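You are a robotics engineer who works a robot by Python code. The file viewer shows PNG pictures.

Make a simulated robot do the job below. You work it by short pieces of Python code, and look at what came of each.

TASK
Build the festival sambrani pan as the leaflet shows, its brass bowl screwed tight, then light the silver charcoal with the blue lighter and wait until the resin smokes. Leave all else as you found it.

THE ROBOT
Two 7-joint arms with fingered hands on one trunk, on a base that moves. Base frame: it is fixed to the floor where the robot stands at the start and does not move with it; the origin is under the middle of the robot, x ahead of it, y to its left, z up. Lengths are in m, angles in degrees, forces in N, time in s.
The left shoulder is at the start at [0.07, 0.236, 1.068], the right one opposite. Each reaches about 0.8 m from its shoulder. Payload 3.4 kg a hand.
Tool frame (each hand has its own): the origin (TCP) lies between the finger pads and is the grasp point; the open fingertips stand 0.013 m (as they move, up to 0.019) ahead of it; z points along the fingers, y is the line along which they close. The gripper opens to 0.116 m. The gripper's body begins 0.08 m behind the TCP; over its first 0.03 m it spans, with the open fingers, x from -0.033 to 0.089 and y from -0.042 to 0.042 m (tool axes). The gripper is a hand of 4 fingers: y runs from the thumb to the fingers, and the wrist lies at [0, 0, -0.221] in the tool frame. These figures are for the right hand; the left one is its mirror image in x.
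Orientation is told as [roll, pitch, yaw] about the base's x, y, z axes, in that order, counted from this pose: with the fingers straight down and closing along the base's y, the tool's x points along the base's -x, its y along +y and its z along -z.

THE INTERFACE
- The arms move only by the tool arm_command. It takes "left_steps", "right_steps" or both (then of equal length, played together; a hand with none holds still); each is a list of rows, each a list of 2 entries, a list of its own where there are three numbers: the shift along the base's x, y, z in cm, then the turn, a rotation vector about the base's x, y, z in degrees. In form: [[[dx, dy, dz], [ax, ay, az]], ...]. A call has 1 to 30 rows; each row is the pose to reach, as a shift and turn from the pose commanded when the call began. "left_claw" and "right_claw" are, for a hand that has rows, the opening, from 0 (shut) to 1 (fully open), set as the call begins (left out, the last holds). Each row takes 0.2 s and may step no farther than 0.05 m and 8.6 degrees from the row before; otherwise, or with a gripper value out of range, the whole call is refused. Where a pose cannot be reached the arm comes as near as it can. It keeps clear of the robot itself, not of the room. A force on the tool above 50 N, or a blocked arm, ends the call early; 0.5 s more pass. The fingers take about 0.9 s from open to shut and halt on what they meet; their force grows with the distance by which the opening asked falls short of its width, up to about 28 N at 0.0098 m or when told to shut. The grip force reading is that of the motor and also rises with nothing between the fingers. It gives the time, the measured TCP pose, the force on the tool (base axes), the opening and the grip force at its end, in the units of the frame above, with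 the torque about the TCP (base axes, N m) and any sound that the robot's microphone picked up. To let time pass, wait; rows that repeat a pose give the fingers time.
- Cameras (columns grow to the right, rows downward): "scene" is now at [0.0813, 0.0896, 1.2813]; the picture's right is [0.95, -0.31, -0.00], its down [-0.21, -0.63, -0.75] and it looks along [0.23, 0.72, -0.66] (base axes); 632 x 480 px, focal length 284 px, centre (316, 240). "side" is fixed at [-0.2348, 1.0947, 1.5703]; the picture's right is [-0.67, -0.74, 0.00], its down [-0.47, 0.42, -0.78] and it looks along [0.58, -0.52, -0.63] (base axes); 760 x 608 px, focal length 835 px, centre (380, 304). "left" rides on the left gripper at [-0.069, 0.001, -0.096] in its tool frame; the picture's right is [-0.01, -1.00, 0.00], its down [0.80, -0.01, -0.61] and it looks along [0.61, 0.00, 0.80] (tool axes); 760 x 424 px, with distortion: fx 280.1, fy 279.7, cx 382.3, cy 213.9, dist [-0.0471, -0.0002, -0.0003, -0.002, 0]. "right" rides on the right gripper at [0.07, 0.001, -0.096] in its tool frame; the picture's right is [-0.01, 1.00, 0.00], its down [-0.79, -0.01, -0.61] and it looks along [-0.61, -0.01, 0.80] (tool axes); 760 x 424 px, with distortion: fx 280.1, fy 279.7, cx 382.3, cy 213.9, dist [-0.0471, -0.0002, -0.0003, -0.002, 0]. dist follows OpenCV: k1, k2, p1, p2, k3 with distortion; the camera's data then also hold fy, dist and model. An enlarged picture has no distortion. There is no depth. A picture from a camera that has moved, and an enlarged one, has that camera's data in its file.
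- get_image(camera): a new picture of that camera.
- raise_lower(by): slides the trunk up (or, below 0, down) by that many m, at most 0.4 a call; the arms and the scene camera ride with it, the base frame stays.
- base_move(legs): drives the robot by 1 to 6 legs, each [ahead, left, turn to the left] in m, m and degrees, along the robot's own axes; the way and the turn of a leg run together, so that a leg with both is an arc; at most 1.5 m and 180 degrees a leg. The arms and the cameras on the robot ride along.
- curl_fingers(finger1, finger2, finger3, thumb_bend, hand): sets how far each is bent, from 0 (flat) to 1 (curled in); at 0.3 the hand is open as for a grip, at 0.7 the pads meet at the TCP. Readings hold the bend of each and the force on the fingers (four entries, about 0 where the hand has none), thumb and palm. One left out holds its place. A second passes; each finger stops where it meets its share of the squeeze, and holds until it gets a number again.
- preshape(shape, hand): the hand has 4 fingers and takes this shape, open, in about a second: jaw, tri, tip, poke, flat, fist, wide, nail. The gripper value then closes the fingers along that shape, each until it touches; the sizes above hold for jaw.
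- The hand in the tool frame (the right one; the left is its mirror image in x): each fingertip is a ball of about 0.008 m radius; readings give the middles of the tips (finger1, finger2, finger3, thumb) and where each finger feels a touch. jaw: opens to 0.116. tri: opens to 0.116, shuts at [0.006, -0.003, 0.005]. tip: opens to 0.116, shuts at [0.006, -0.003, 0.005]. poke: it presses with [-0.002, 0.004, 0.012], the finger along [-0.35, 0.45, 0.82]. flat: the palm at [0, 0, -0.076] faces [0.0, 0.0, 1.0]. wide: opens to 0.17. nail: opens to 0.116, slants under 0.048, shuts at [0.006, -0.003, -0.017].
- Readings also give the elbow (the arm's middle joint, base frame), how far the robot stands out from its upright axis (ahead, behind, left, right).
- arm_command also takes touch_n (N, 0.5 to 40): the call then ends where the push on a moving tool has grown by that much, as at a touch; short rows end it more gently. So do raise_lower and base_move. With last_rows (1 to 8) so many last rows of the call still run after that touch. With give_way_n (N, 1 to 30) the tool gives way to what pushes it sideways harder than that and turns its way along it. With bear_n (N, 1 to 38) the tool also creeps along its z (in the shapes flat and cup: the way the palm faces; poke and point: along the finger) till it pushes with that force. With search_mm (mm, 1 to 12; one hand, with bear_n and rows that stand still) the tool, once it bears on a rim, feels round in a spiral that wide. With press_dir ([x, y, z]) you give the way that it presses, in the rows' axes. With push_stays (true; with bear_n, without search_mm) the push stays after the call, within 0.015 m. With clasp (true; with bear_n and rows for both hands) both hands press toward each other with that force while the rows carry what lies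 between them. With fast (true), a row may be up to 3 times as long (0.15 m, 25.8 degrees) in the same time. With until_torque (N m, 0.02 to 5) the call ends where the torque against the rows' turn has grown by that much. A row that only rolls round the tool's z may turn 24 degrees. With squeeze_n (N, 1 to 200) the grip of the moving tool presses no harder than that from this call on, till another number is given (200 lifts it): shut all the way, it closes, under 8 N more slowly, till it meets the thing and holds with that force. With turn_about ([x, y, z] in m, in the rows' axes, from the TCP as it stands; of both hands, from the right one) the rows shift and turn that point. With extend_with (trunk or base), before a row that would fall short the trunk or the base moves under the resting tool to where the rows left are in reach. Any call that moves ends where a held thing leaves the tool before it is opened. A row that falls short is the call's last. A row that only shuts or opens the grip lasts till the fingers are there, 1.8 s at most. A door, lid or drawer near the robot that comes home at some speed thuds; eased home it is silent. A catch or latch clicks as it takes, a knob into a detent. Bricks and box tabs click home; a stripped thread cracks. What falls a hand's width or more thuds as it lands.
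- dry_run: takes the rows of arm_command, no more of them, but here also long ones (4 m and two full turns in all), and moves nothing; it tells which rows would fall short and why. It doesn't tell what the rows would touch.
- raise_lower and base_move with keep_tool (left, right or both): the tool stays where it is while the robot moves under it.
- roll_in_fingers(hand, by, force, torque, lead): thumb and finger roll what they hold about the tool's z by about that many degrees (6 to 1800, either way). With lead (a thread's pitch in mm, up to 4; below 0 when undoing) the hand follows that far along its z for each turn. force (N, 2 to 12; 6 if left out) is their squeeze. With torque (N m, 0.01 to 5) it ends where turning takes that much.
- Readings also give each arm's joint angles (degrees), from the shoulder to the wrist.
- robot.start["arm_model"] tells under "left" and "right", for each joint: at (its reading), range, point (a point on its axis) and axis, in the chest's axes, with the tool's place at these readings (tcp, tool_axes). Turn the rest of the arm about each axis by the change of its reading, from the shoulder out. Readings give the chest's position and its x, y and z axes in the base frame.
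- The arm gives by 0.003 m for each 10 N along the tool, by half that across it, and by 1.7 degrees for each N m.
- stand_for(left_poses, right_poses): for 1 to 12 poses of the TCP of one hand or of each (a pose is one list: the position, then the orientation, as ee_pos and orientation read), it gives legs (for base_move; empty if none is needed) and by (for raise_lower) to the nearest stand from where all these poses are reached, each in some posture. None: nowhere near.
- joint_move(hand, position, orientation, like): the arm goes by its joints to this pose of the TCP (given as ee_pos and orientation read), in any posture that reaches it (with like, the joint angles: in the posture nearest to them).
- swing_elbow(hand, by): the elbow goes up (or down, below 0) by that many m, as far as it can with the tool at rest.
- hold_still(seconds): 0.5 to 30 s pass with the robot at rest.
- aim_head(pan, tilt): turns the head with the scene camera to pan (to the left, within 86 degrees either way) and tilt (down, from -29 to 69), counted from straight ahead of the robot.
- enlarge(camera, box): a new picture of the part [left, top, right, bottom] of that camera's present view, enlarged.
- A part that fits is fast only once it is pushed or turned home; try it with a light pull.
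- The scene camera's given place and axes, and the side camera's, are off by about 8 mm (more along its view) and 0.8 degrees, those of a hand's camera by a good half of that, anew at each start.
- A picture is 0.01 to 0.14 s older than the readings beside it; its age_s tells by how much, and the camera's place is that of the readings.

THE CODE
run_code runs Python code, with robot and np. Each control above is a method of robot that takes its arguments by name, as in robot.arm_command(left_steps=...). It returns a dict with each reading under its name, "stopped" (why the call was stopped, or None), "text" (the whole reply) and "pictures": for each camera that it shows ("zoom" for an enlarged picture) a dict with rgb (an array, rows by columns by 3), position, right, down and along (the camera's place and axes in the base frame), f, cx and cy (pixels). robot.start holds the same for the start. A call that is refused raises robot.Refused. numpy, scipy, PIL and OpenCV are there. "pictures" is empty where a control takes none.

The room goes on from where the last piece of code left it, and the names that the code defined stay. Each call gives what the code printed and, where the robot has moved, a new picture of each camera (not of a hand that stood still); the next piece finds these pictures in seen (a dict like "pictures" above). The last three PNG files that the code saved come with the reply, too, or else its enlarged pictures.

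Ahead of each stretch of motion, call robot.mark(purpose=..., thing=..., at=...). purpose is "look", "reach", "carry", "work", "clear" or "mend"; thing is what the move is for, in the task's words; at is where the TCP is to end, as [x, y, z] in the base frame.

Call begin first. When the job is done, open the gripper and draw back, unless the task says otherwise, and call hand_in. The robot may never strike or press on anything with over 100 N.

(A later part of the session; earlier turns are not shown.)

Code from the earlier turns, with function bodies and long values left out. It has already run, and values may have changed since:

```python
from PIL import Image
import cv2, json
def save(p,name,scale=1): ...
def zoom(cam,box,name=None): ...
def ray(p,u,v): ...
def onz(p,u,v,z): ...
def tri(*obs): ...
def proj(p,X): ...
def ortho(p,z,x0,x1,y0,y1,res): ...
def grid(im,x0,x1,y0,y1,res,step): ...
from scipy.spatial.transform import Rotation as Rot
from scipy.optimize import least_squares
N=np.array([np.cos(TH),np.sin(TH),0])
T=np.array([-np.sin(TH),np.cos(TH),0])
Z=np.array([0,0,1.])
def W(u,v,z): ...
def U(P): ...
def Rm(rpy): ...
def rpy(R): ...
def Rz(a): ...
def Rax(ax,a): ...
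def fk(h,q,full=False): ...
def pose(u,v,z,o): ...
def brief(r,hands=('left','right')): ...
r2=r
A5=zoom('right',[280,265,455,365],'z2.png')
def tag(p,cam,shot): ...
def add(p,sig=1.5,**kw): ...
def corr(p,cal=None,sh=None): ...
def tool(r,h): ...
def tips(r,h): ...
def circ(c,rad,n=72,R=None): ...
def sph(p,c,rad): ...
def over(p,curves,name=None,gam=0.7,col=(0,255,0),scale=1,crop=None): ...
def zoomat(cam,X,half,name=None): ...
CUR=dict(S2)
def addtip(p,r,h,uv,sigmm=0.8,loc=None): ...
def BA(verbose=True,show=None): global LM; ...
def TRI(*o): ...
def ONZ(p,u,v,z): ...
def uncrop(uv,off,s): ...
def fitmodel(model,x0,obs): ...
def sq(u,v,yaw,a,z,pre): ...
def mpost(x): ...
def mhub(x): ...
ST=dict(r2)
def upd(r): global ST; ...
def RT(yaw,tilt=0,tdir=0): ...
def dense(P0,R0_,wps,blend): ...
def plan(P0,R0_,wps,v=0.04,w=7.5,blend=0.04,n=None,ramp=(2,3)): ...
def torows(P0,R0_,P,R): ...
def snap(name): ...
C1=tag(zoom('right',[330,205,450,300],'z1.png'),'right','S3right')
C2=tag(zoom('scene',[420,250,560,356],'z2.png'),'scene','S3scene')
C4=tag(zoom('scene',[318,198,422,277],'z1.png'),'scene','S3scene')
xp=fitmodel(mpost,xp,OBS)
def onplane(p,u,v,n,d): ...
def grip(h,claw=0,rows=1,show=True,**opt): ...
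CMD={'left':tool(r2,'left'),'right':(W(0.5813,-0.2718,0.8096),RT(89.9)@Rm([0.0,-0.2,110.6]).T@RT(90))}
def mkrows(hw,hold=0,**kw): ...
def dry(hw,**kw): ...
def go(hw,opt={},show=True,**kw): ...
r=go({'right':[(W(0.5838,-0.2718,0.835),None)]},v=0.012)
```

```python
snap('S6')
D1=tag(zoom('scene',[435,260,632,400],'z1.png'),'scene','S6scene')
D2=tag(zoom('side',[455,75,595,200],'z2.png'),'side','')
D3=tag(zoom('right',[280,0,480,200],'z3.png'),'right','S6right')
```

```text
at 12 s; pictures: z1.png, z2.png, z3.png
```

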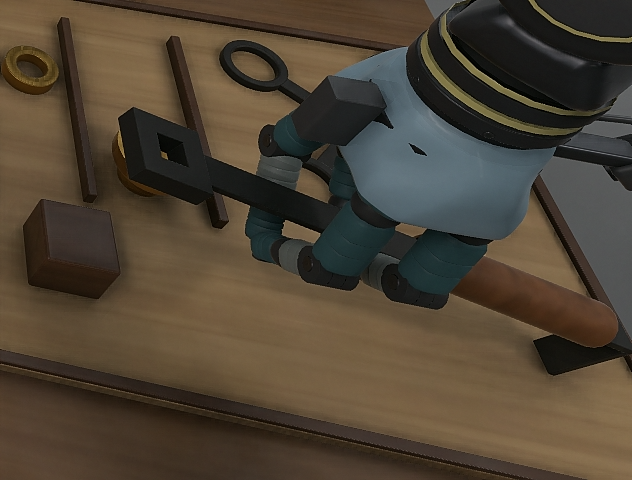

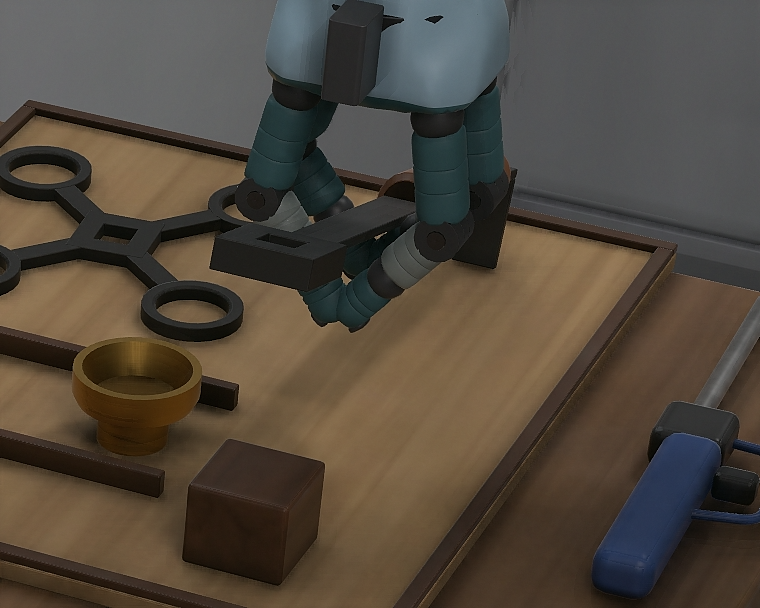

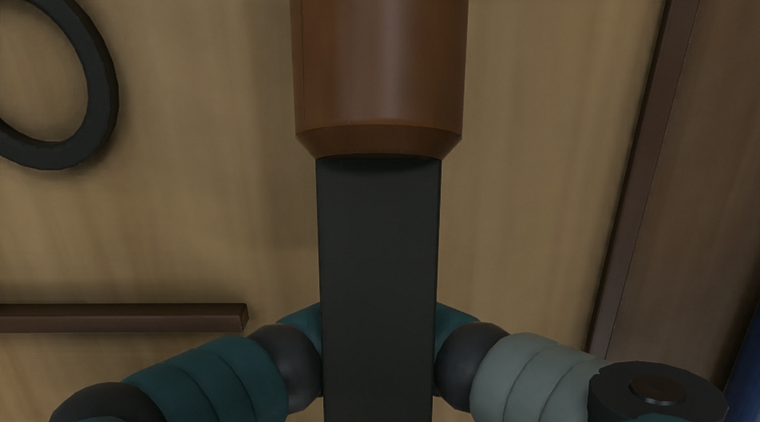

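```python
print([TRI((D1,*a),(D2,*b)) for a,b in [((133,107),(217,234)),((146,169),(313,260))]])
robot.mark(purpose='mend',thing='handle',at=W(0.5838,-0.2718,0.791).tolist())
r=go({'right':[(W(0.5838,-0.2718,0.791),None)]},v=0.009)
print(r['right_touch'] if 'right_touch' in r else None)
```

```text
[(array([ 0.6066, -0.1643,  0.8937]), [0.4, 0.4]), (array([ 0.5702, -0.1651,  0.892 ]), [0.2, 0.2])]
t 14.1 stopped: None base [0.1301, 0.0803, 20.7] chest z 1.0697
  right U [ 0.584  -0.2701  0.7894] rpy [0.2, -0.1, 110.4] F [-0.8, 0.2, -1.9] Tq [-0.04, 0.0, -0.02] w 0.0069 gf 28.1 ff [1.0, 0.3, 1.6, 0.1, 0.2, 0.1] q [70.4, 69.3, -77.8, 111.4, 81.4, -86.7, -138.3]
  >> ["right joints allow a turn about the tool's z of: [310.0, -30.0]"]
   off mm [ 0.2  1.7 -1.6] deg [0.1 0.2 0.1]
[[0.0179, 0.0067, -0.0168], None, [-0.0181, -0.0106, -0.0159], None]
at 14 s; pictures: scene, right, side
```

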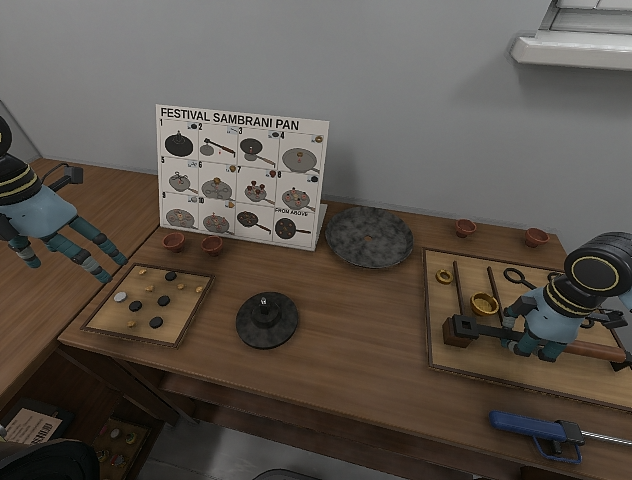

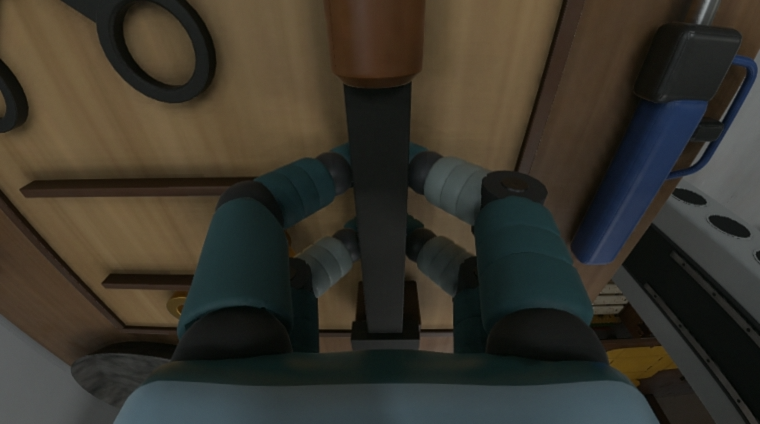

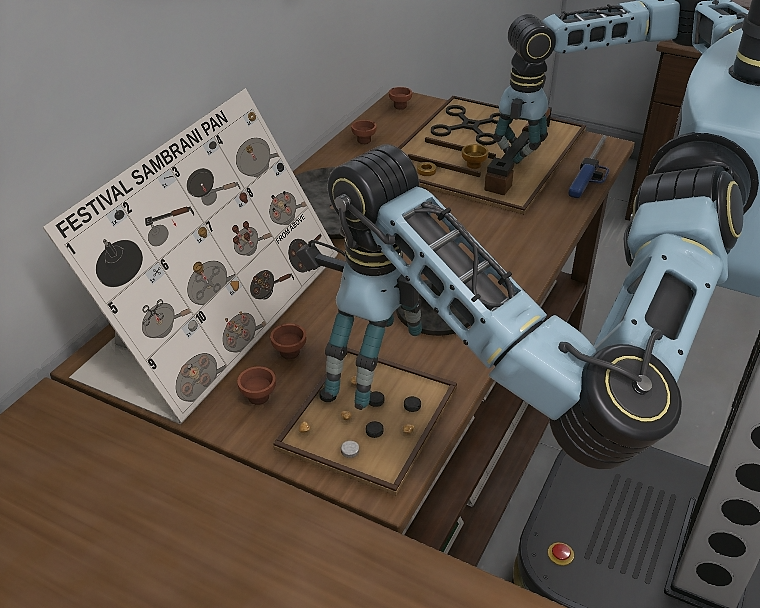

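```python
robot.mark(purpose='mend',thing='handle',at=W(0.5838,-0.342,0.8105).tolist())
def goh(hw,pre=0,opt={},show=True,**kw):
    a,end=mkrows(hw,**kw)
    for k in a: a[k]=[[[0,0,0],[0,0,0]]]*pre+a[k]
    r=upd(robot.arm_command(**a,**opt))
    free=r['stopped'] is None and not any(k in opt for k in ('bear_n','give_way_n'))
    for h in hw: CMD[h]=end[h] if free else tool(r,h)
    if show:
        brief(r,list(hw))
        for h in hw: print('   off mm',np.round(U(tool(r,h)[0]-end[h][0])*1e3,1),'deg',np.round(U(Rot.from_matrix(tool(r,h)[1]@end[h][1].T).as_rotvec(degrees=True)),1),'tips',r[h+'_fingertips'],'touch',r.get(h+'_touch'))
    return r
go=goh
r=go({'right':[(W(0.5838,-0.285,0.8105),None),(W(0.5838,-0.342,0.8105),None)]},pre=3,opt=dict(right_claw=0.42),v=0.025)
```

```text
t 17.0 stopped: None base [0.1301, 0.0803, 20.7] chest z 1.0698
  right U [ 0.5852 -0.3425  0.8099] rpy [0.1, -0.3, 110.5] F [0.3, 0.6, 0.7] Tq [-0.04, 0.0, 0.01] w 0.0488 gf 0.2 ff [0.0, 0.0, 0.0, 0.1, 0.1, 0.0] q [70.6, 77.2, -75.0, 107.0, 85.0, -87.4, -150.5]
  >> ["right joints allow a turn about the tool's z of: [320.0, -20.0]"]
   off mm [ 1.4 -0.5 -0.6] deg [0.3 0.1 0.2] tips [[0.0189, 0.0325, 0.0038], [-0.0199, 0.0317, 0.0039], [-0.0184, -0.0334, 0.0049], [0.0188, -0.0316, 0.0051]] touch None
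at 17 s; pictures: scene, right, side
```

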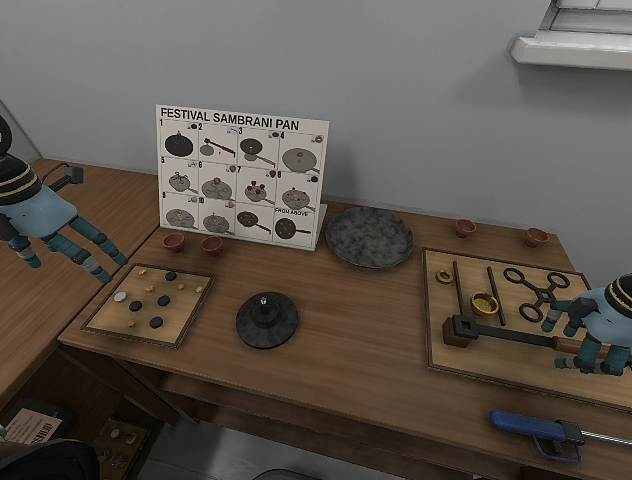

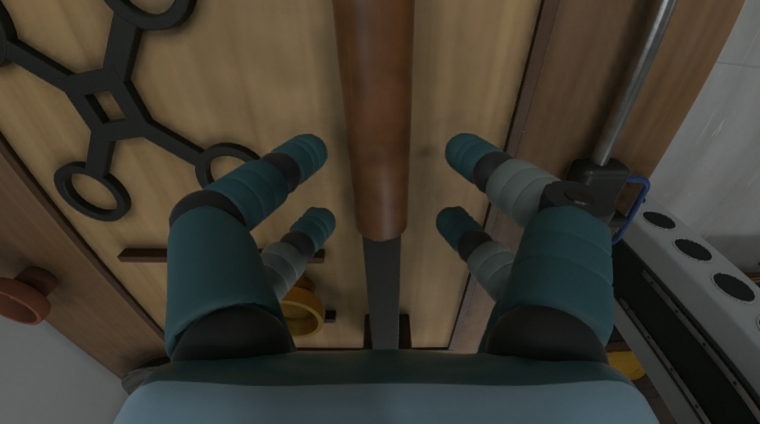

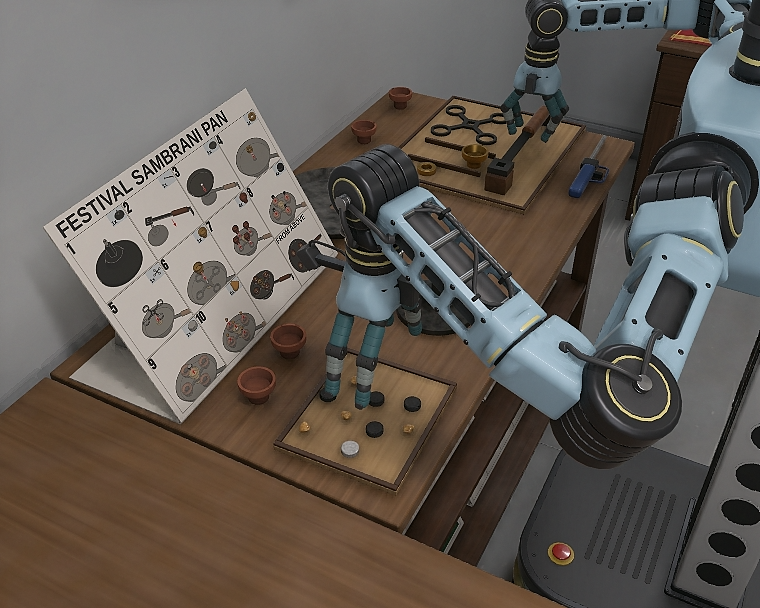

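```python
snap('S7')
E1=tag(zoom('scene',[435,290,600,400],'z1.png'),'scene','S7scene')
E2=tag(zoom('side',[470,95,580,200],'z2.png'),'side','')
E3=tag(zoom('right',[0,0,280,230],'z3.png'),'right','S7right')
g=cv2.cvtColor(CUR['right']['rgb'],cv2.COLOR_RGB2GRAY).astype(float)
for row in (20,80,140,200,260,320):
    d=np.abs(np.gradient(cv2.GaussianBlur(g,(0,0),1)[row]));a=320+np.argmax(d[320:375]);b=390+np.argmax(d[390:430])
    print(row,a,b,ONZ(CUR['right'],a,row,0.807),ONZ(CUR['right'],b,row,0.807))
```

```text
20 334 414 [ 0.6011 -0.4055  0.807 ] [ 0.5769 -0.4053  0.807 ]
80 340 412 [ 0.601  -0.3883  0.807 ] [ 0.5767 -0.388   0.807 ]
140 322 410 [ 0.6099 -0.3669  0.807 ] [ 0.5764 -0.3666  0.807 ]
200 354 408 [ 0.5997 -0.3389  0.807 ] [ 0.5759 -0.3387  0.807 ]
260 364 400 [ 0.5972 -0.3006  0.807 ] [ 0.5783 -0.3004  0.807 ]
320 323 409 [ 0.6268 -0.2437  0.807 ] [ 0.5706 -0.2432  0.807 ]
at 17 s; pictures: z1.png, z2.png, z3.png
```

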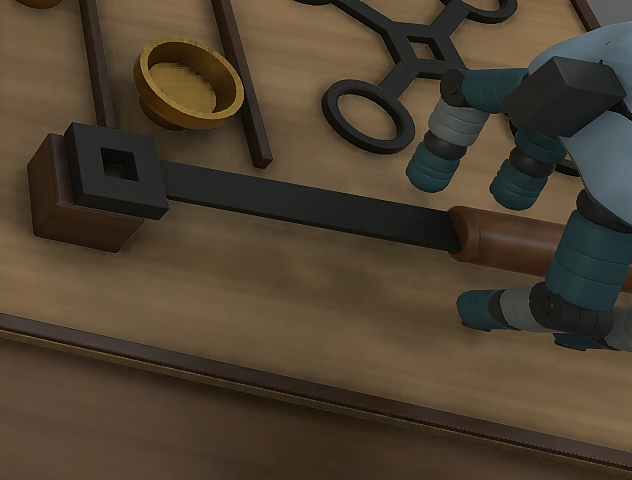

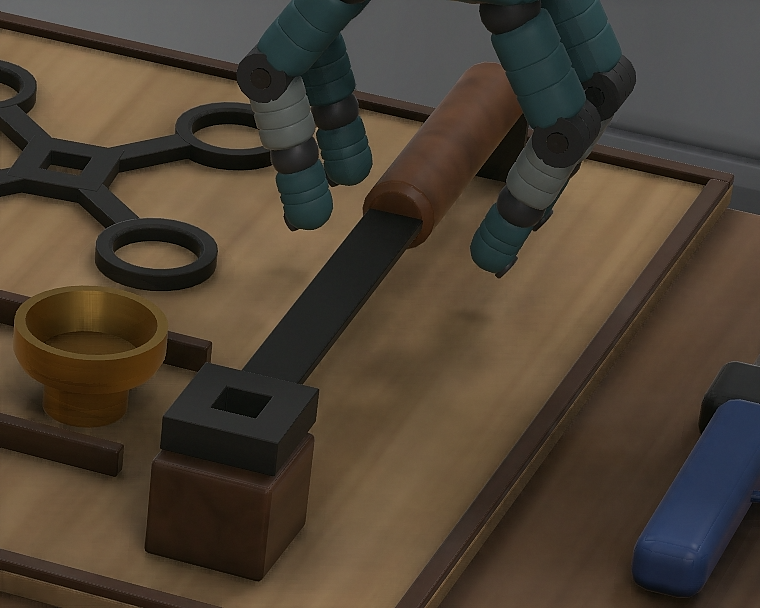

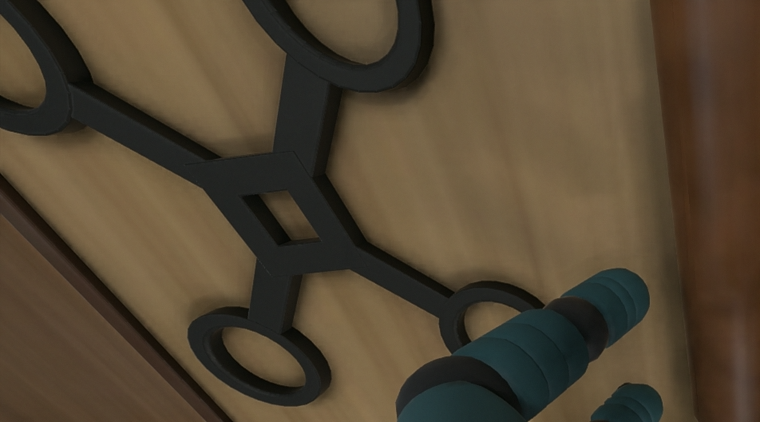

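```python
print([TRI((E1,*a),(E2,*b)) for a,b in [((72,122),(161,417)),((81,193),(277,443)),((169,208),(319,389)),((449,210),(371,209))]])
r=go({'right':[(W(0.5875,-0.349,0.8112),RT(90.3))]},n=1)
r=grip('right',0,rows=7)
print(r['right_touch'])
```

```text
[(array([ 0.6042, -0.1562,  0.8113]), [0.2, 0.2]), (array([ 0.5656, -0.1553,  0.813 ]), [0.3, 0.3]), (array([ 0.5667, -0.1941,  0.8124]), [0.2, 0.2]), (array([ 0.5967, -0.3232,  0.8082]), [0.7, 0.7])]
t 17.6 stopped: None base [0.1301, 0.0803, 20.7] chest z 1.0698
  right U [ 0.589  -0.3484  0.8107] rpy [0.2, -0.3, 110.5] F [0.1, -0.3, 0.6] Tq [0.01, -0.02, 0.0] w 0.0488 gf 0.1 ff [0.0, 0.1, 0.1, 0.0, 0.1, 0.0] q [70.7, 77.1, -74.8, 105.4, 85.1, -87.5, -152.1]
  >> ["right joints allow a turn about the tool's z of: [320.0, -20.0]"]
   off mm [ 1.5  0.6 -0.5] deg [ 0.3  0.2 -0.2] tips [[0.0189, 0.0325, 0.0038], [-0.0199, 0.0317, 0.0039], [-0.0184, -0.0334, 0.0049], [0.0188, -0.0316, 0.0051]] touch None
t 20.8 stopped: None base [0.1301, 0.0803, 20.7] chest z 1.0697
  right U [ 0.5888 -0.3483  0.8102] rpy [0.2, -0.2, 110.5] F [-0.1, 0.4, 0.3] Tq [-0.05, -0.05, -0.01] w 0.0183 gf 27.9 ff [26.1, 25.4, 24.1, 0.2, 27.8, 0.0] q [70.6, 77.1, -74.9, 105.6, 85.0, -87.5, -152.0]
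  >> ["right joints allow a turn about the tool's z of: [320.0, -20.0]"]
   tips [[0.0187, 0.0181, 0.0034], [-0.0191, 0.0189, 0.0043], [-0.0188, -0.0148, 0.0043], [0.0181, -0.0149, 0.004]]
[[0.0186, 0.0134, 0.0032], [-0.0185, 0.0138, 0.0042], [-0.0182, -0.0101, 0.0037], [0.0194, -0.0094, 0.0027]]
at 21 s; pictures: scene, right, side
```

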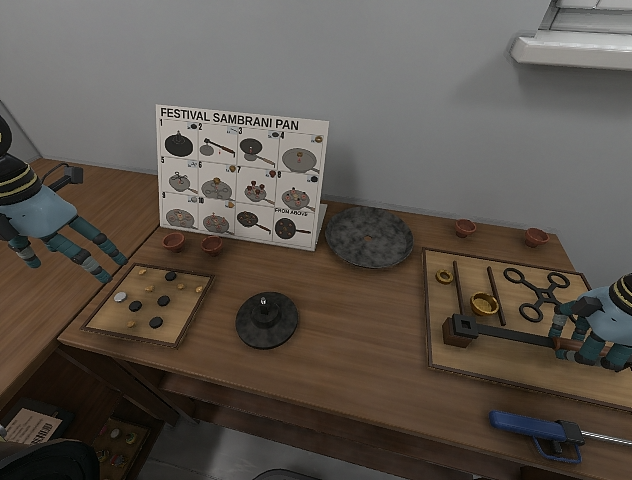

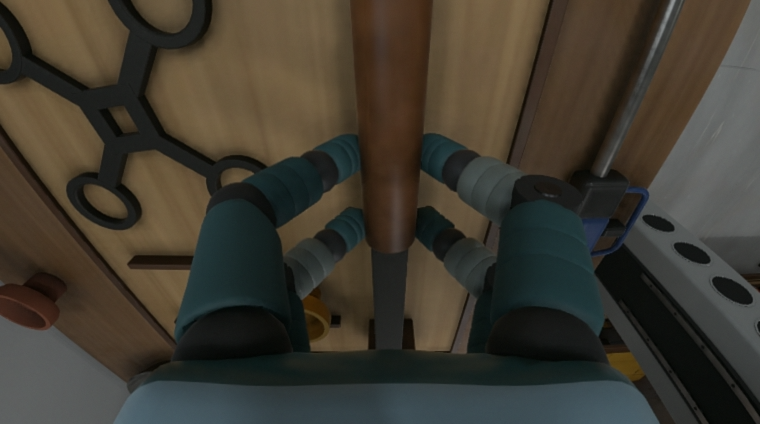

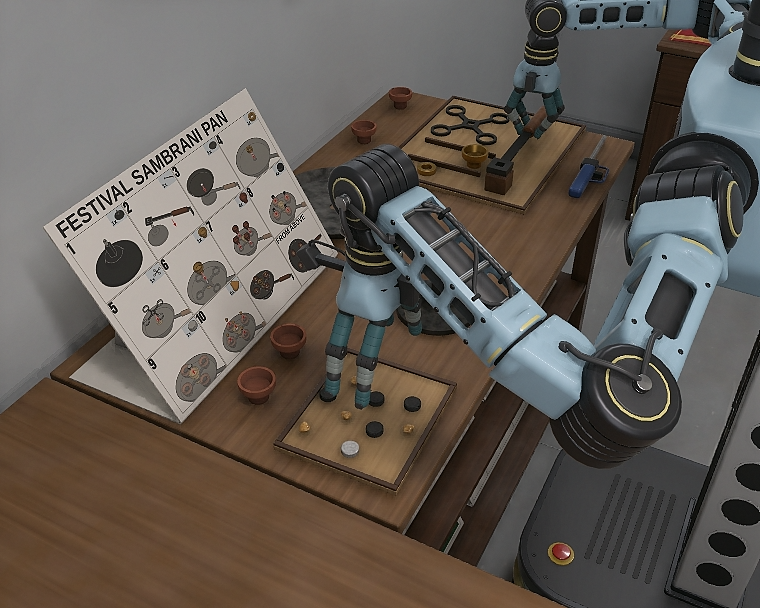

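```python
snap('S8')
E1=tag(zoom('scene',[440,300,500,346]),'scene','S8scene')
E2=tag(zoom('side',[475,145,535,193]),'side','')
Image.fromarray(np.hstack([over(E1,[],gam=0.5),over(E2,[],gam=0.5)[:480]])).save('z1.png')
```

```text
at 21 s; pictures: z1.png
```

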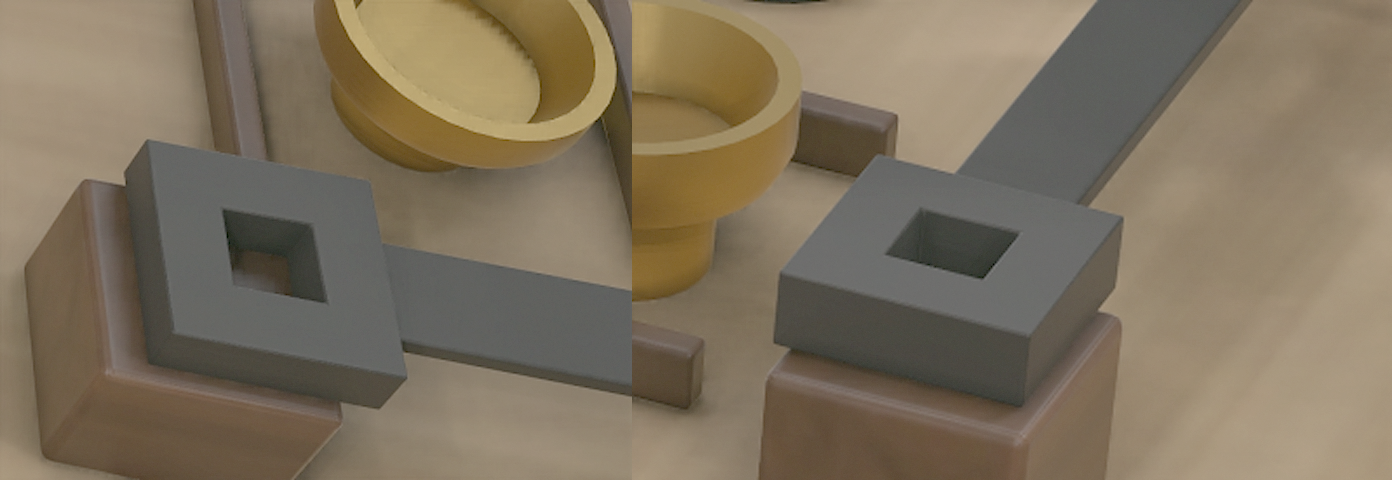

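```python
RU=np.stack([N,T,Z],1)
HUB={}
for k,(i,j) in dict(nl=(-1,1),nr=(-1,-1),fr=(1,-1),fl=(1,1)).items():
    HUB['t'+k]=np.array([i*0.0188,j*0.0188,0]);HUB['b'+k]=np.array([i*0.0188,j*0.0188,-0.0118]);HUB['h'+k]=np.array([i*0.0075,j*0.0075,0])
def fitpose(M,views,x0,prior=None):
    def f(x):
        R=RU@Rot.from_rotvec(x[3:]).as_matrix();P=W(*x[:3])
        res=[(proj(corr(p),[P+R@M[k] for k in d])-np.array(list(d.values()))).ravel()/1.5 for p,d in views]
        if prior is not None: res.append((x-np.array(x0))/np.array(prior))
        return np.concatenate(res)
    s=least_squares(f,x0,x_scale=0.001);sd=np.sqrt(np.diag(np.linalg.pinv(s.jac.T@s.jac)));x=s.x
    print('pose',x[:3],'rot',np.round(np.degrees(x[3:]),2),'sd',np.round(sd[:3]*1e3,2),np.round(np.degrees(sd[3:]),2),'rms',round(np.sqrt(np.mean(s.fun**2)),2))
    return W(*x[:3]),RU@Rot.from_rotvec(x[3:]).as_matrix()
Ph,Rh=fitpose(HUB,[(E1,dict(tfl=(148,139),tfr=(370,180),tnr=(407,377),tnl=(174,333),bnl=(149,362),bnr=(380,409),bfl=(123,172),hfl=(222,208),hfr=(312,223),hnr=(329,303),hnl=(233,285))),(E2,dict(tfl=(146,273),tfr=(246,155),tnr=(492,217),tnl=(398,335),bfl=(143,342),bnl=(392,406),hfl=(252,254),hfr=(288,207),hnr=(388,232),hnl=(352,280)))],[0.585,-0.175,0.813,0,0,0])
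Pt,Rt=tool(ST,'right');print(U(Ph-Pt))
```

```text
pose [ 0.5866 -0.175   0.8124] rot [-0.04 -0.26  0.36] sd [0.08 0.11 0.11] [0.27 0.27 0.19] rms 0.79
[-0.0022  0.1732  0.0022]
at 21 s; pictures: none, as the robot has not moved
```

```python
POST=np.array([0.5424,0.1935]);PYAW=2.68
hubT=Rt.T@(Ph-Pt);Rg=Rt.copy()
Rtar=Rz(2.4)@Rg
Ptar=W(*POST,0.8544)-Rtar@hubT;print(U(Ptar))
robot.mark(purpose='carry',thing='handle',at=(Ptar-0.051*Z).tolist())
P0=CMD['right'][0]
r=go({'right':[(P0+0.068*Z,None),(Ptar+0.025*Z,Rtar),(Ptar,Rtar)]},v=0.035,blend=0.03,ramp=(4,4))
```

```text
[0.5518 0.0205 0.8522]
t 25.5 stopped: None base [0.1301, 0.0803, 20.7] chest z 1.0668
  right U [0.5518 0.0213 0.8518] rpy [0.3, -0.1, 112.9] F [-0.3, -0.8, -3.0] Tq [-0.07, 0.02, 0.02] w 0.0183 gf 27.9 ff [27.0, 25.4, 24.7, 0.1, 27.6, 0.0] q [81.8, 20.7, -80.5, 104.3, 84.4, -97.9, -99.8]
  >> ["right joints allow a turn about the tool's z of: [270.0, -70.0]"]
   off mm [-0.   0.8 -0.4] deg [-0.1  0.1  0. ] tips [[0.0187, 0.0181, 0.0034], [-0.0192, 0.0184, 0.0038], [-0.0188, -0.0148, 0.0043], [0.0181, -0.0149, 0.004]] touch [[0.0195, 0.0135, 0.0039], [-0.0196, 0.0137, 0.0043], [-0.0193, -0.0108, 0.0035], [0.0192, -0.0098, 0.0032]]
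at 26 s; pictures: scene, right, side
```

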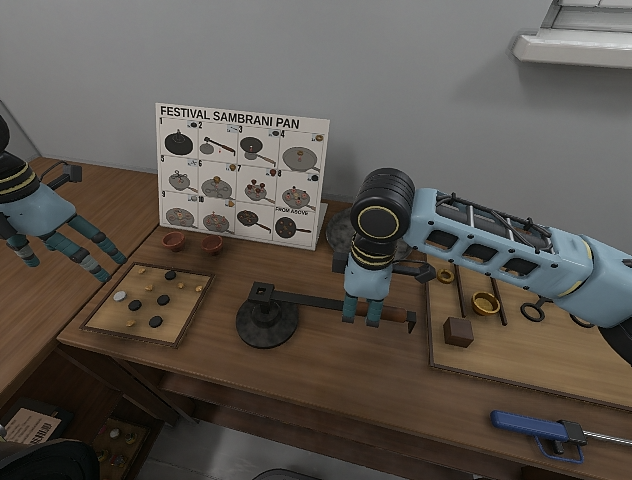

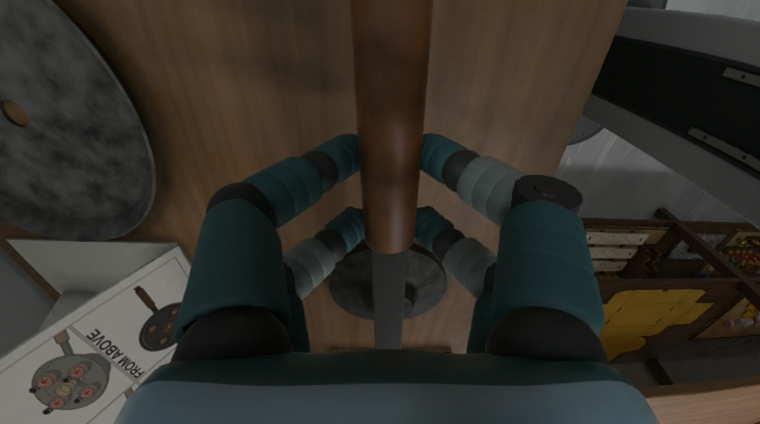

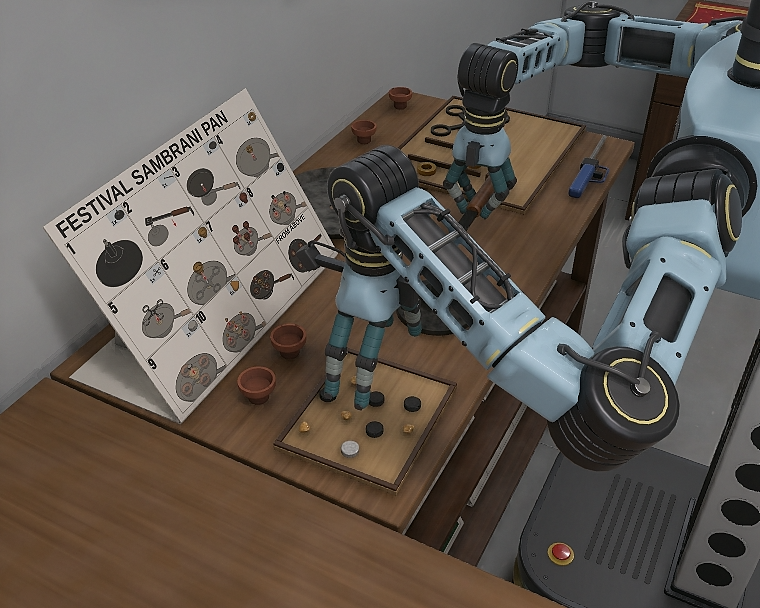

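```python
snap('S9')
def hubcurves(P,R):
    o=['nl','nr','fr','fl','nl'];return [np.array([P+R@HUB[t+k] for k in o]) for t in 'th']+[np.array([P+R@HUB['b'+k] for k in ('nl','nr')])]
def postcurves():
    M=mpost(xp);o=['nl','nr','fr','fl','nl'];return [np.array([M[t+k] for k in o]) for t in ('Pb','Pt')]+[circ(M['PT'],0.003)]
Pt,Rt=tool(ST,'right');Pe=Pt+Rt@hubT;Re=Rt@Rg.T@Rh;print(U(Pe))
F1=zoomat('scene',W(*POST,0.83),0.045)
Image.fromarray(np.hstack([over(F1,[],gam=0.5),over(F1,hubcurves(Pe,Re)+postcurves(),gam=0.5)])).save('z1.png')
F2=tag(zoom('left',[735,10,760,110]),'left','S9left');over(F2,hubcurves(Pe,Re)+postcurves(),'z2.png',gam=0.5)
F3=tag(zoom('right',[0,0,200,250]),'right','S9right');over(F3,[],'z3.png')
```

```text
[0.5424 0.1943 0.8537]
at 26 s; pictures: z1.png, z2.png, z3.png
```

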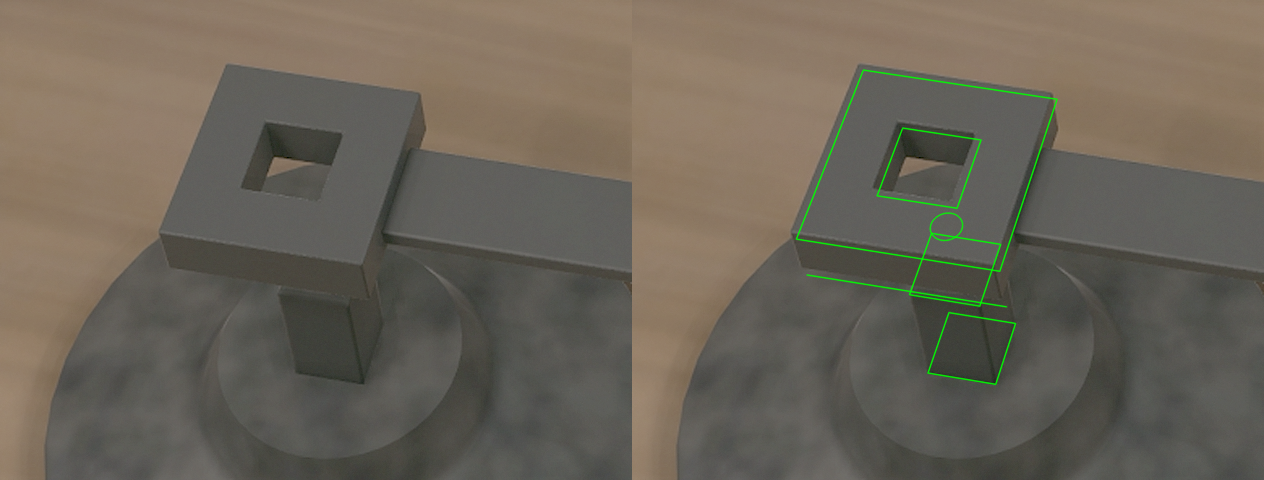

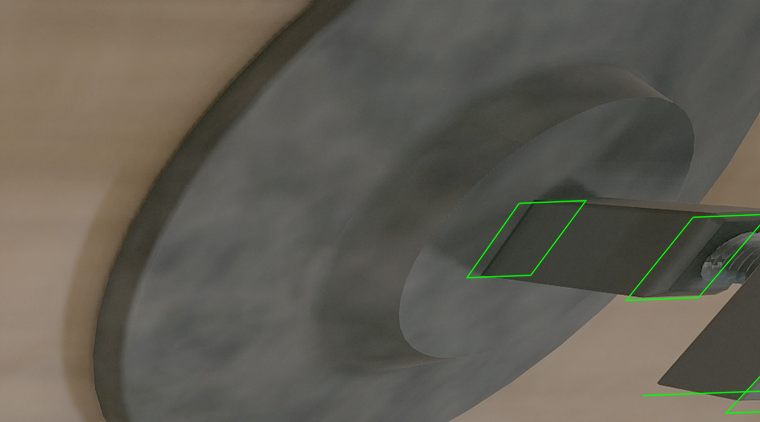

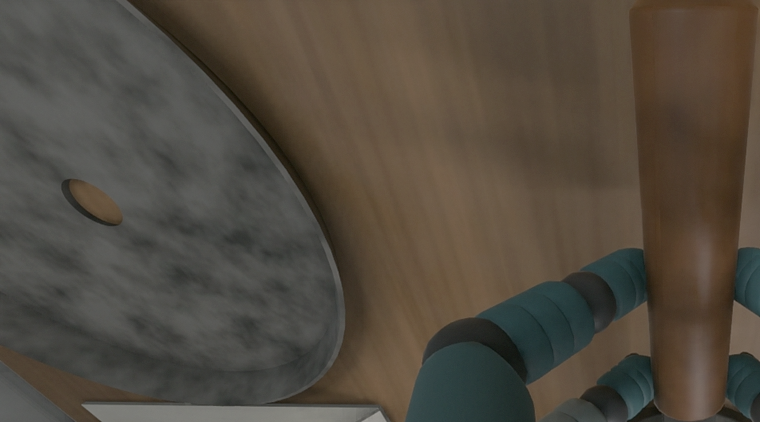

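```python
P0=CMD['right'][0];d=W(-0.0012,-0.0012,0)
robot.mark(purpose='carry',thing='handle',at=(P0+d-0.051*Z).tolist())
r=go({'right':[(P0+d-0.008*Z,None),(P0+d-0.053*Z,None)]},v=0.005,blend=0.003,opt=dict(touch_n=3))
```

```text
t 28.2 stopped: stopped in row 11 (right hand): the force on the tool changed by as much as was asked; the commanded pose now lies on the row's line, as far along as the tool got base [0.1301, 0.0802, 20.7] chest z 1.0706
  right U [0.5522 0.0194 0.8114] rpy [0.4, -0.2, 113.0] F [0.8, -2.4, -2.6] Tq [-0.09, -0.04, 0.0] w 0.0183 gf 28.4 ff [26.7, 25.9, 25.5, 0.0, 26.9, 0.0] q [78.2, 21.4, -84.4, 104.2, 79.9, -93.6, -100.5]
  >> ["right joints allow a turn about the tool's z of: [280.0, -70.0]", "stopped in row 11 (right hand): the force on the tool changed by as much as was asked; the commanded pose now lies on the row's line, as far along as the tool got"]
   off mm [ 1.5  0.1 12.2] deg [-0.   0.2  0.1] tips [[0.0187, 0.0181, 0.0034], [-0.0192, 0.0184, 0.0038], [-0.0188, -0.0148, 0.0043], [0.0181, -0.0149, 0.004]] touch [[0.0189, 0.0139, 0.0023], [-0.0187, 0.0133, 0.0044], [-0.0188, -0.0115, 0.003], [0.0182, -0.0104, 0.0044]]
at 28 s; pictures: scene, right, side
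```

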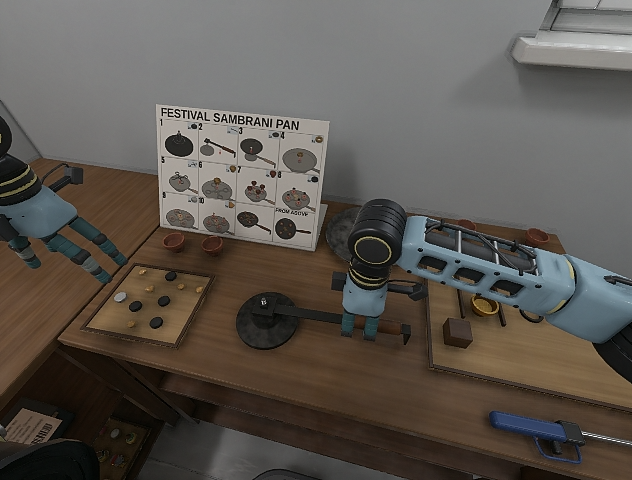

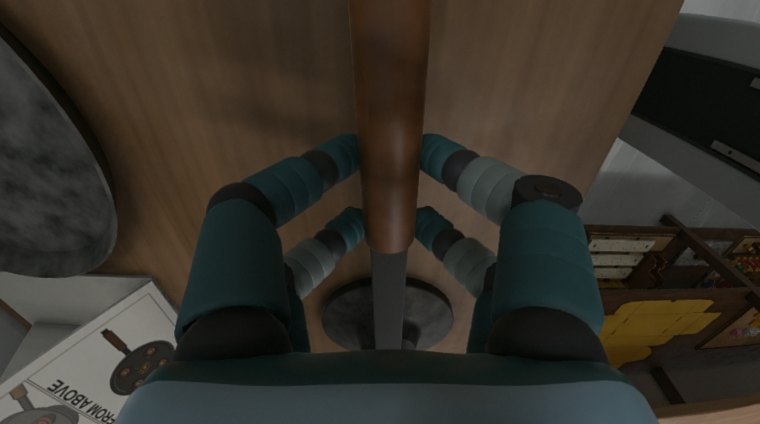

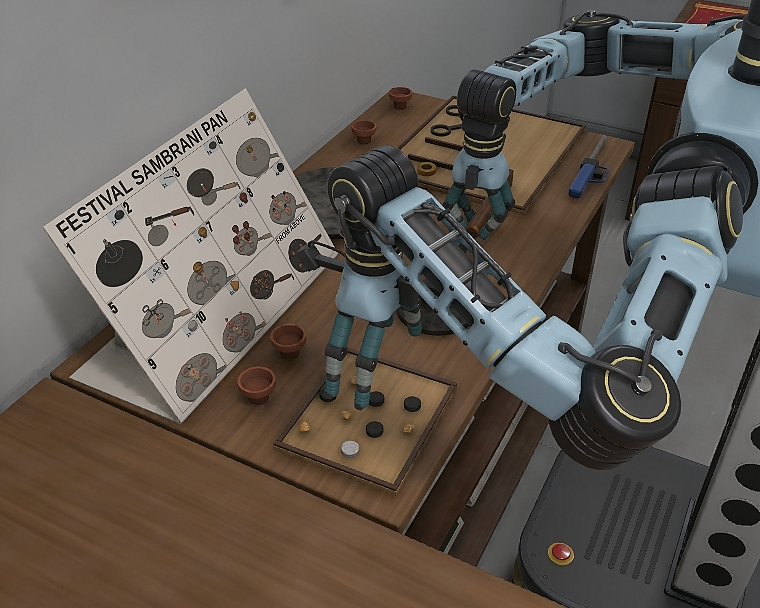

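```python
P0=W(0.5507,0.0188,0.8114);CMD['right']=(W(0.5507,0.0193,0.8114),Rtar)
r=go({'right':[(P0-0.0125*Z,None)]},v=0.003,opt=dict(touch_n=7))
F1=zoomat('scene',W(*POST,0.81),0.045)
F2=tag(zoom('left',[700,10,760,110]),'left','S10left')
over(F1,postcurves(),'z1.png',gam=0.5);over(F2,[],'z2.png',gam=0.5)
```

```text
t 29.9 stopped: None base [0.1301, 0.0803, 20.7] chest z 1.0707
  right U [0.5521 0.0186 0.8009] rpy [0.3, -0.2, 113.0] F [0.1, -0.5, 1.3] Tq [-0.05, -0.02, -0.02] w 0.0183 gf 28.1 ff [26.4, 26.3, 26.4, 0.1, 26.2, 0.0] q [77.1, 21.6, -85.3, 103.9, 78.7, -92.4, -100.9]
  >> ["right joints allow a turn about the tool's z of: [280.0, -70.0]"]
   off mm [ 1.4 -0.2  2. ] deg [-0.   0.1  0.1] tips [[0.0187, 0.0181, 0.0034], [-0.0192, 0.0184, 0.0038], [-0.0188, -0.0148, 0.0043], [0.0181, -0.0149, 0.004]] touch [[0.0187, 0.0129, 0.0036], [-0.0189, 0.014, 0.0033], [-0.0188, -0.0117, 0.0028], [0.0183, -0.0116, 0.0042]]
at 30 s; pictures: scene, right, side, z1.png, z2.png
```

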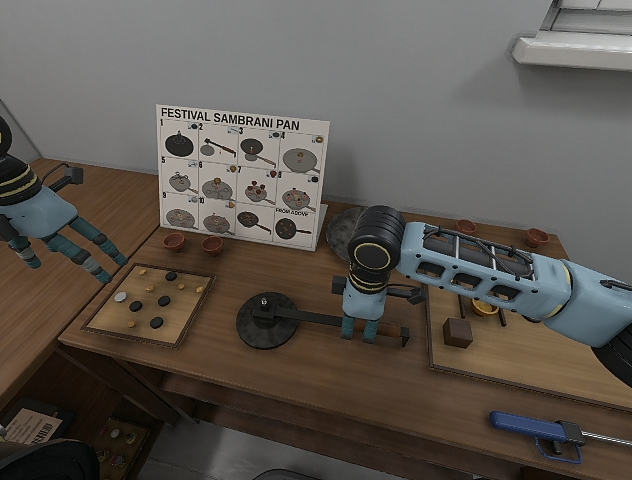

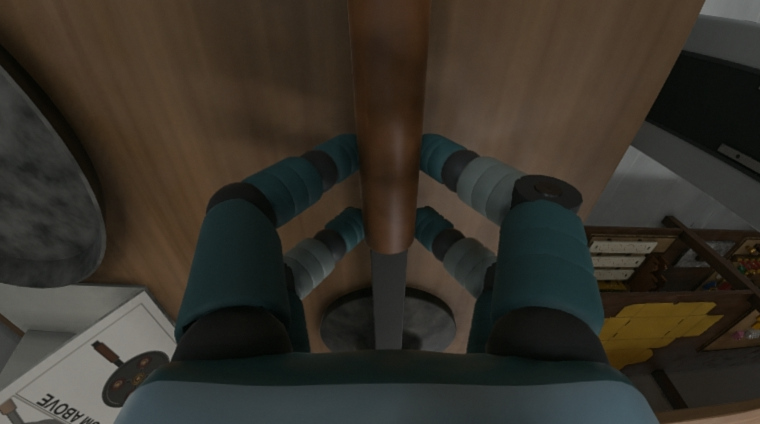

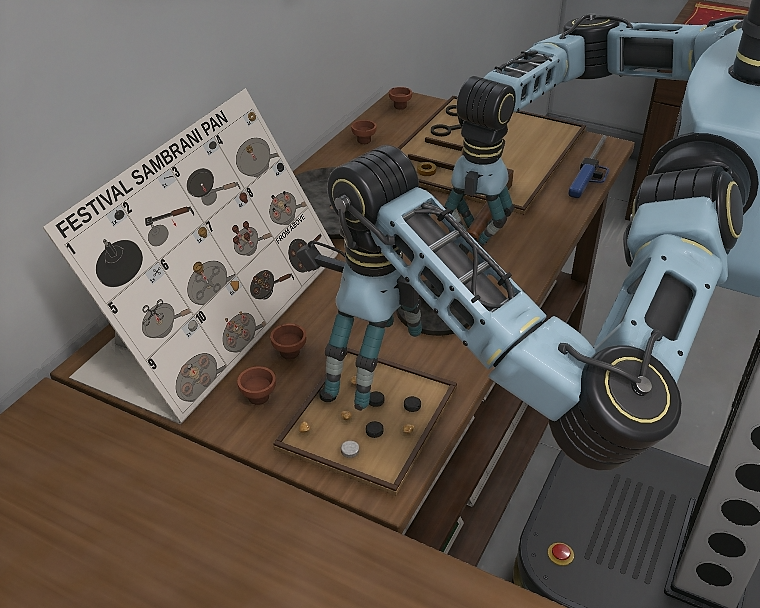

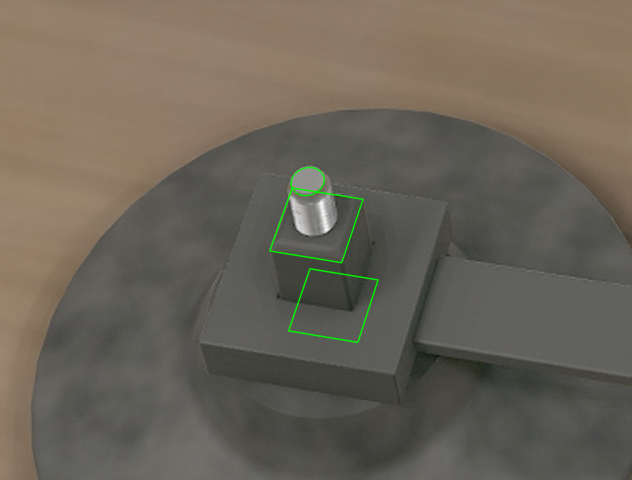

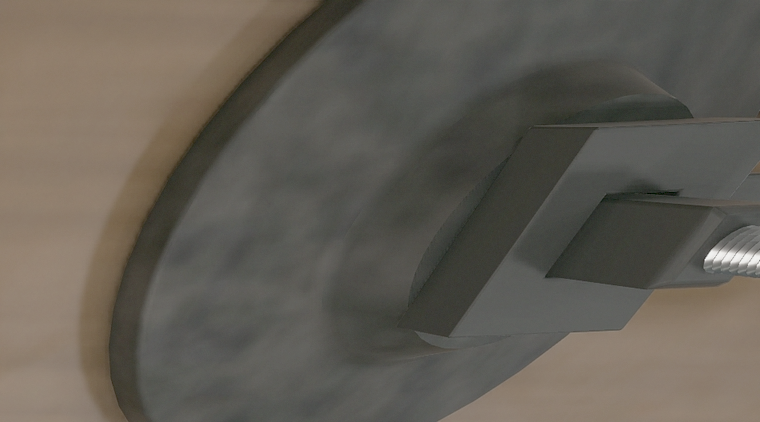

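```python
snap('S10')
def fitcirc(views,x0,fix={},verbose=True):
    names=['u','v','z','r'];free=[i for i,n in enumerate(names) if n not in fix]
    x0=np.array([fix.get(n,x0[i]) for i,n in enumerate(names)],float)
    qs=[(corr(p),np.array(pts,float)) for p,pts in views]
    def f(y):
        x=x0.copy();x[free]=y;res=[]
        for q,pts in qs:
            c=proj(q,circ(W(*x[:3]),x[3],240));a=c[:-1];b=c[1:]-a
            t=np.clip(((pts[:,None]-a)*b).sum(2)/(b*b).sum(1),0,1);D=pts[:,None]-(a+t[...,None]*b);dd=np.linalg.norm(D,axis=2);j=dd.argmin(1);i=np.arange(len(pts))
            res.append(dd[i,j]*np.sign(D[i,j,0]*b[j,1]-D[i,j,1]*b[j,0]))
        return np.concatenate(res)/1.5
    s=least_squares(f,x0[free],x_scale=0.001,loss='soft_l1',diff_step=None);x=x0.copy();x[free]=s.x
    if verbose: print('circle',x,'sd',np.round(1e3*np.sqrt(np.diag(np.linalg.pinv(s.jac.T@s.jac))),2),'rms',round(np.sqrt(np.mean(s.fun**2)),2))
    return x
rim=fitcirc([(C4,[(45,205),(300,51),(582,262),(350,422),(100,328)]),(A5,[(67,245),(692,260),(380,88)]),(F3,[(345,310),(130,0),(280,403)])],[0.82,0.016,0.785,0.113])
flo=fitcirc([(C4,[(77,225),(538,280)]),(A5,[(117,215),(645,210)])],[0.82,0.016,0.761,0.1],fix=dict(u=rim[0],v=rim[1],z=0.761))
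hol=fitcirc([(C4,[(280,241),(330,247),(302,226),(308,262)]),(A5,[(355,243),(411,243),(383,259),(383,228)]),(F3,[(61,188),(123,218),(112,226),(72,178)])],[0.82,0.016,0.761,0.011])
print([ONZ(A5,380,66,z) for z in (0.758,0.76)])
cv=[circ(W(*rim[:3]),rim[3]),circ(W(*flo[:3]),flo[3]),circ(W(*hol[:3]),hol[3])]
F4=tag(zoom('right',[0,20,130,300]),'right','S10right')
over(C4,cv,'z1.png');over(A5,cv,'z2.png');over(F4,cv,'z3.png')
print([ONZ(C4,*uv,0.759) for uv in [(58,39),(0,248)]])
```

```text
circle [0.822  0.0157 0.7773 0.1121] sd [1.72 0.28 1.3  0.5 ] rms 0.82
circle [0.822  0.0157 0.761  0.0981] sd [0.31] rms 0.36
circle [0.8239 0.0153 0.7601 0.0106] sd [1.66 0.3  1.25 0.23] rms 0.71
[array([0.7237, 0.0184, 0.758 ]), array([0.7212, 0.0186, 0.76  ])]
[array([0.9383, 0.1455, 0.759 ]), array([0.7912, 0.1426, 0.759 ])]
at 30 s; pictures: z1.png, z2.png, z3.png
```

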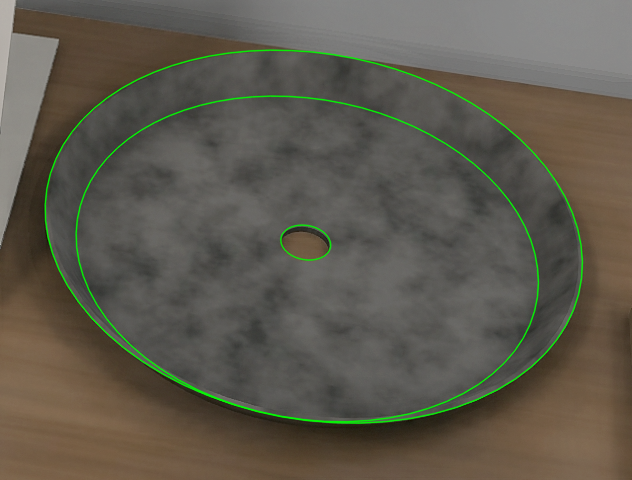

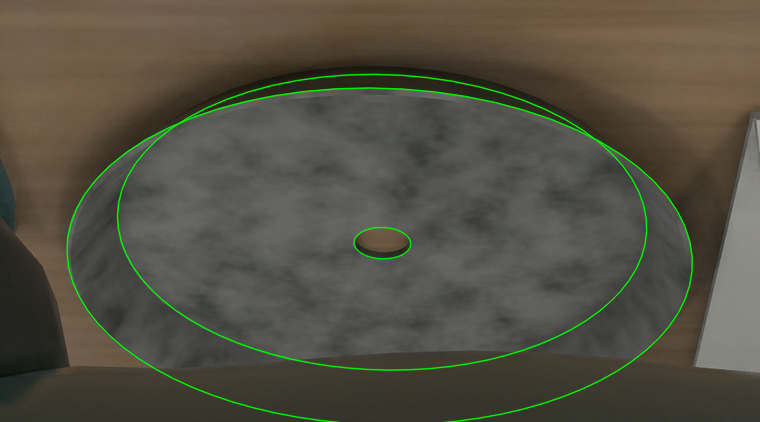

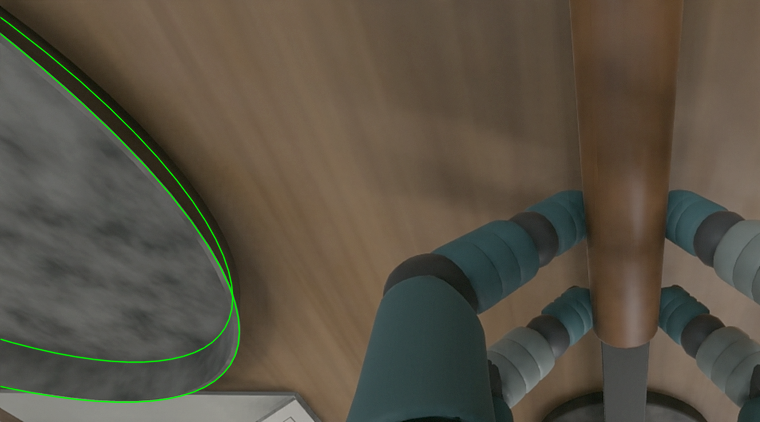

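```python
DC=np.array([0.822,0.0157]);TAB=0.758
def rimpose(h,c,th,z,tilt=21,rad=0.1085):
    a=180-th;e=np.array([np.cos(np.radians(a)),np.sin(np.radians(a))])
    yaw=-th-90 if h=='left' else -th-90
    return W(*(np.array(c)+rad*e),z),RT(yaw,tilt,a+180)
TL,TR_=42,-45
zg=0.7757
for h,th in (('left',TL),('right',TR_)):
    P,R=rimpose(h,DC,th,zg);print(h,U(P),np.round(RU.T@R,2).T.tolist(),'outer tip',U(P+R@[0,-0.017,0.005]),U(P+R@[0,0.017,0.005]))
def both(c,z,d=0): return {h:rimpose(h,c,th+d,z) for h,th in (('left',TL),('right',TR_))}
pre=both(DC,0.83);g=both(DC,zg);up=both(DC,zg+0.04);mid=both((0.66,0.03),zg+0.09,6);top=both(POST,zg+0.09,20);dn=both(POST,zg+0.045,20)
Pr=CMD['right'][0]
hw={'right':[(Pr+0.07*Z,None),(W(0.66,-0.06,0.875),RT(20,8,45)),pre['right']],'left':[(W(0.6,0.27,0.9),RT(-66,8,-42)),pre['left']]}
dry(hw)
hw2={h:hw[h]+[g[h],up[h],mid[h],top[h],dn[h]] for h in hw}
dry(hw2,n=30)
print('tray edge',ONZ(C1,400,306,0.769),ONZ(C2,15,60,0.769))
```

```text
left [0.7414 0.0883 0.7757] [[0.67, 0.74, -0.0], [0.69, -0.62, 0.36], [0.27, -0.24, -0.93]] outer tip [0.7309 0.0977 0.7649] [0.7545 0.0765 0.7771]
right [ 0.7453 -0.061   0.7757] [[-0.71, 0.71, -0.0], [0.66, 0.66, 0.36], [0.25, 0.25, -0.93]] outer tip [ 0.7353 -0.071   0.7649] [ 0.7578 -0.0485  0.7771]
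23 rows: ['left hand would fall short: row 19, 20, 21, 22, 23 (row 19: joint 1, 2 at its end (1 is at the shoulder); short by 0.014 m and 3.0 degrees; another posture of the arm reaches the last pose; with extend_with the robot looks for a place from which the rows are in reach)'] []
30 rows: ['left hand would fall short: row 16, 17, 18, 19, 20, 21 (row 16: joint 1, 2 at its end (1 is at the shoulder); short by 0.03 m and 8.0 degrees; another posture of the arm reaches the last pose; with extend_with the robot looks for a place from which the rows are in reach)'] []
tray edge [ 0.5776 -0.118   0.769 ] [ 0.7592 -0.1193  0.769 ]
at 30 s; pictures: scene, side
```

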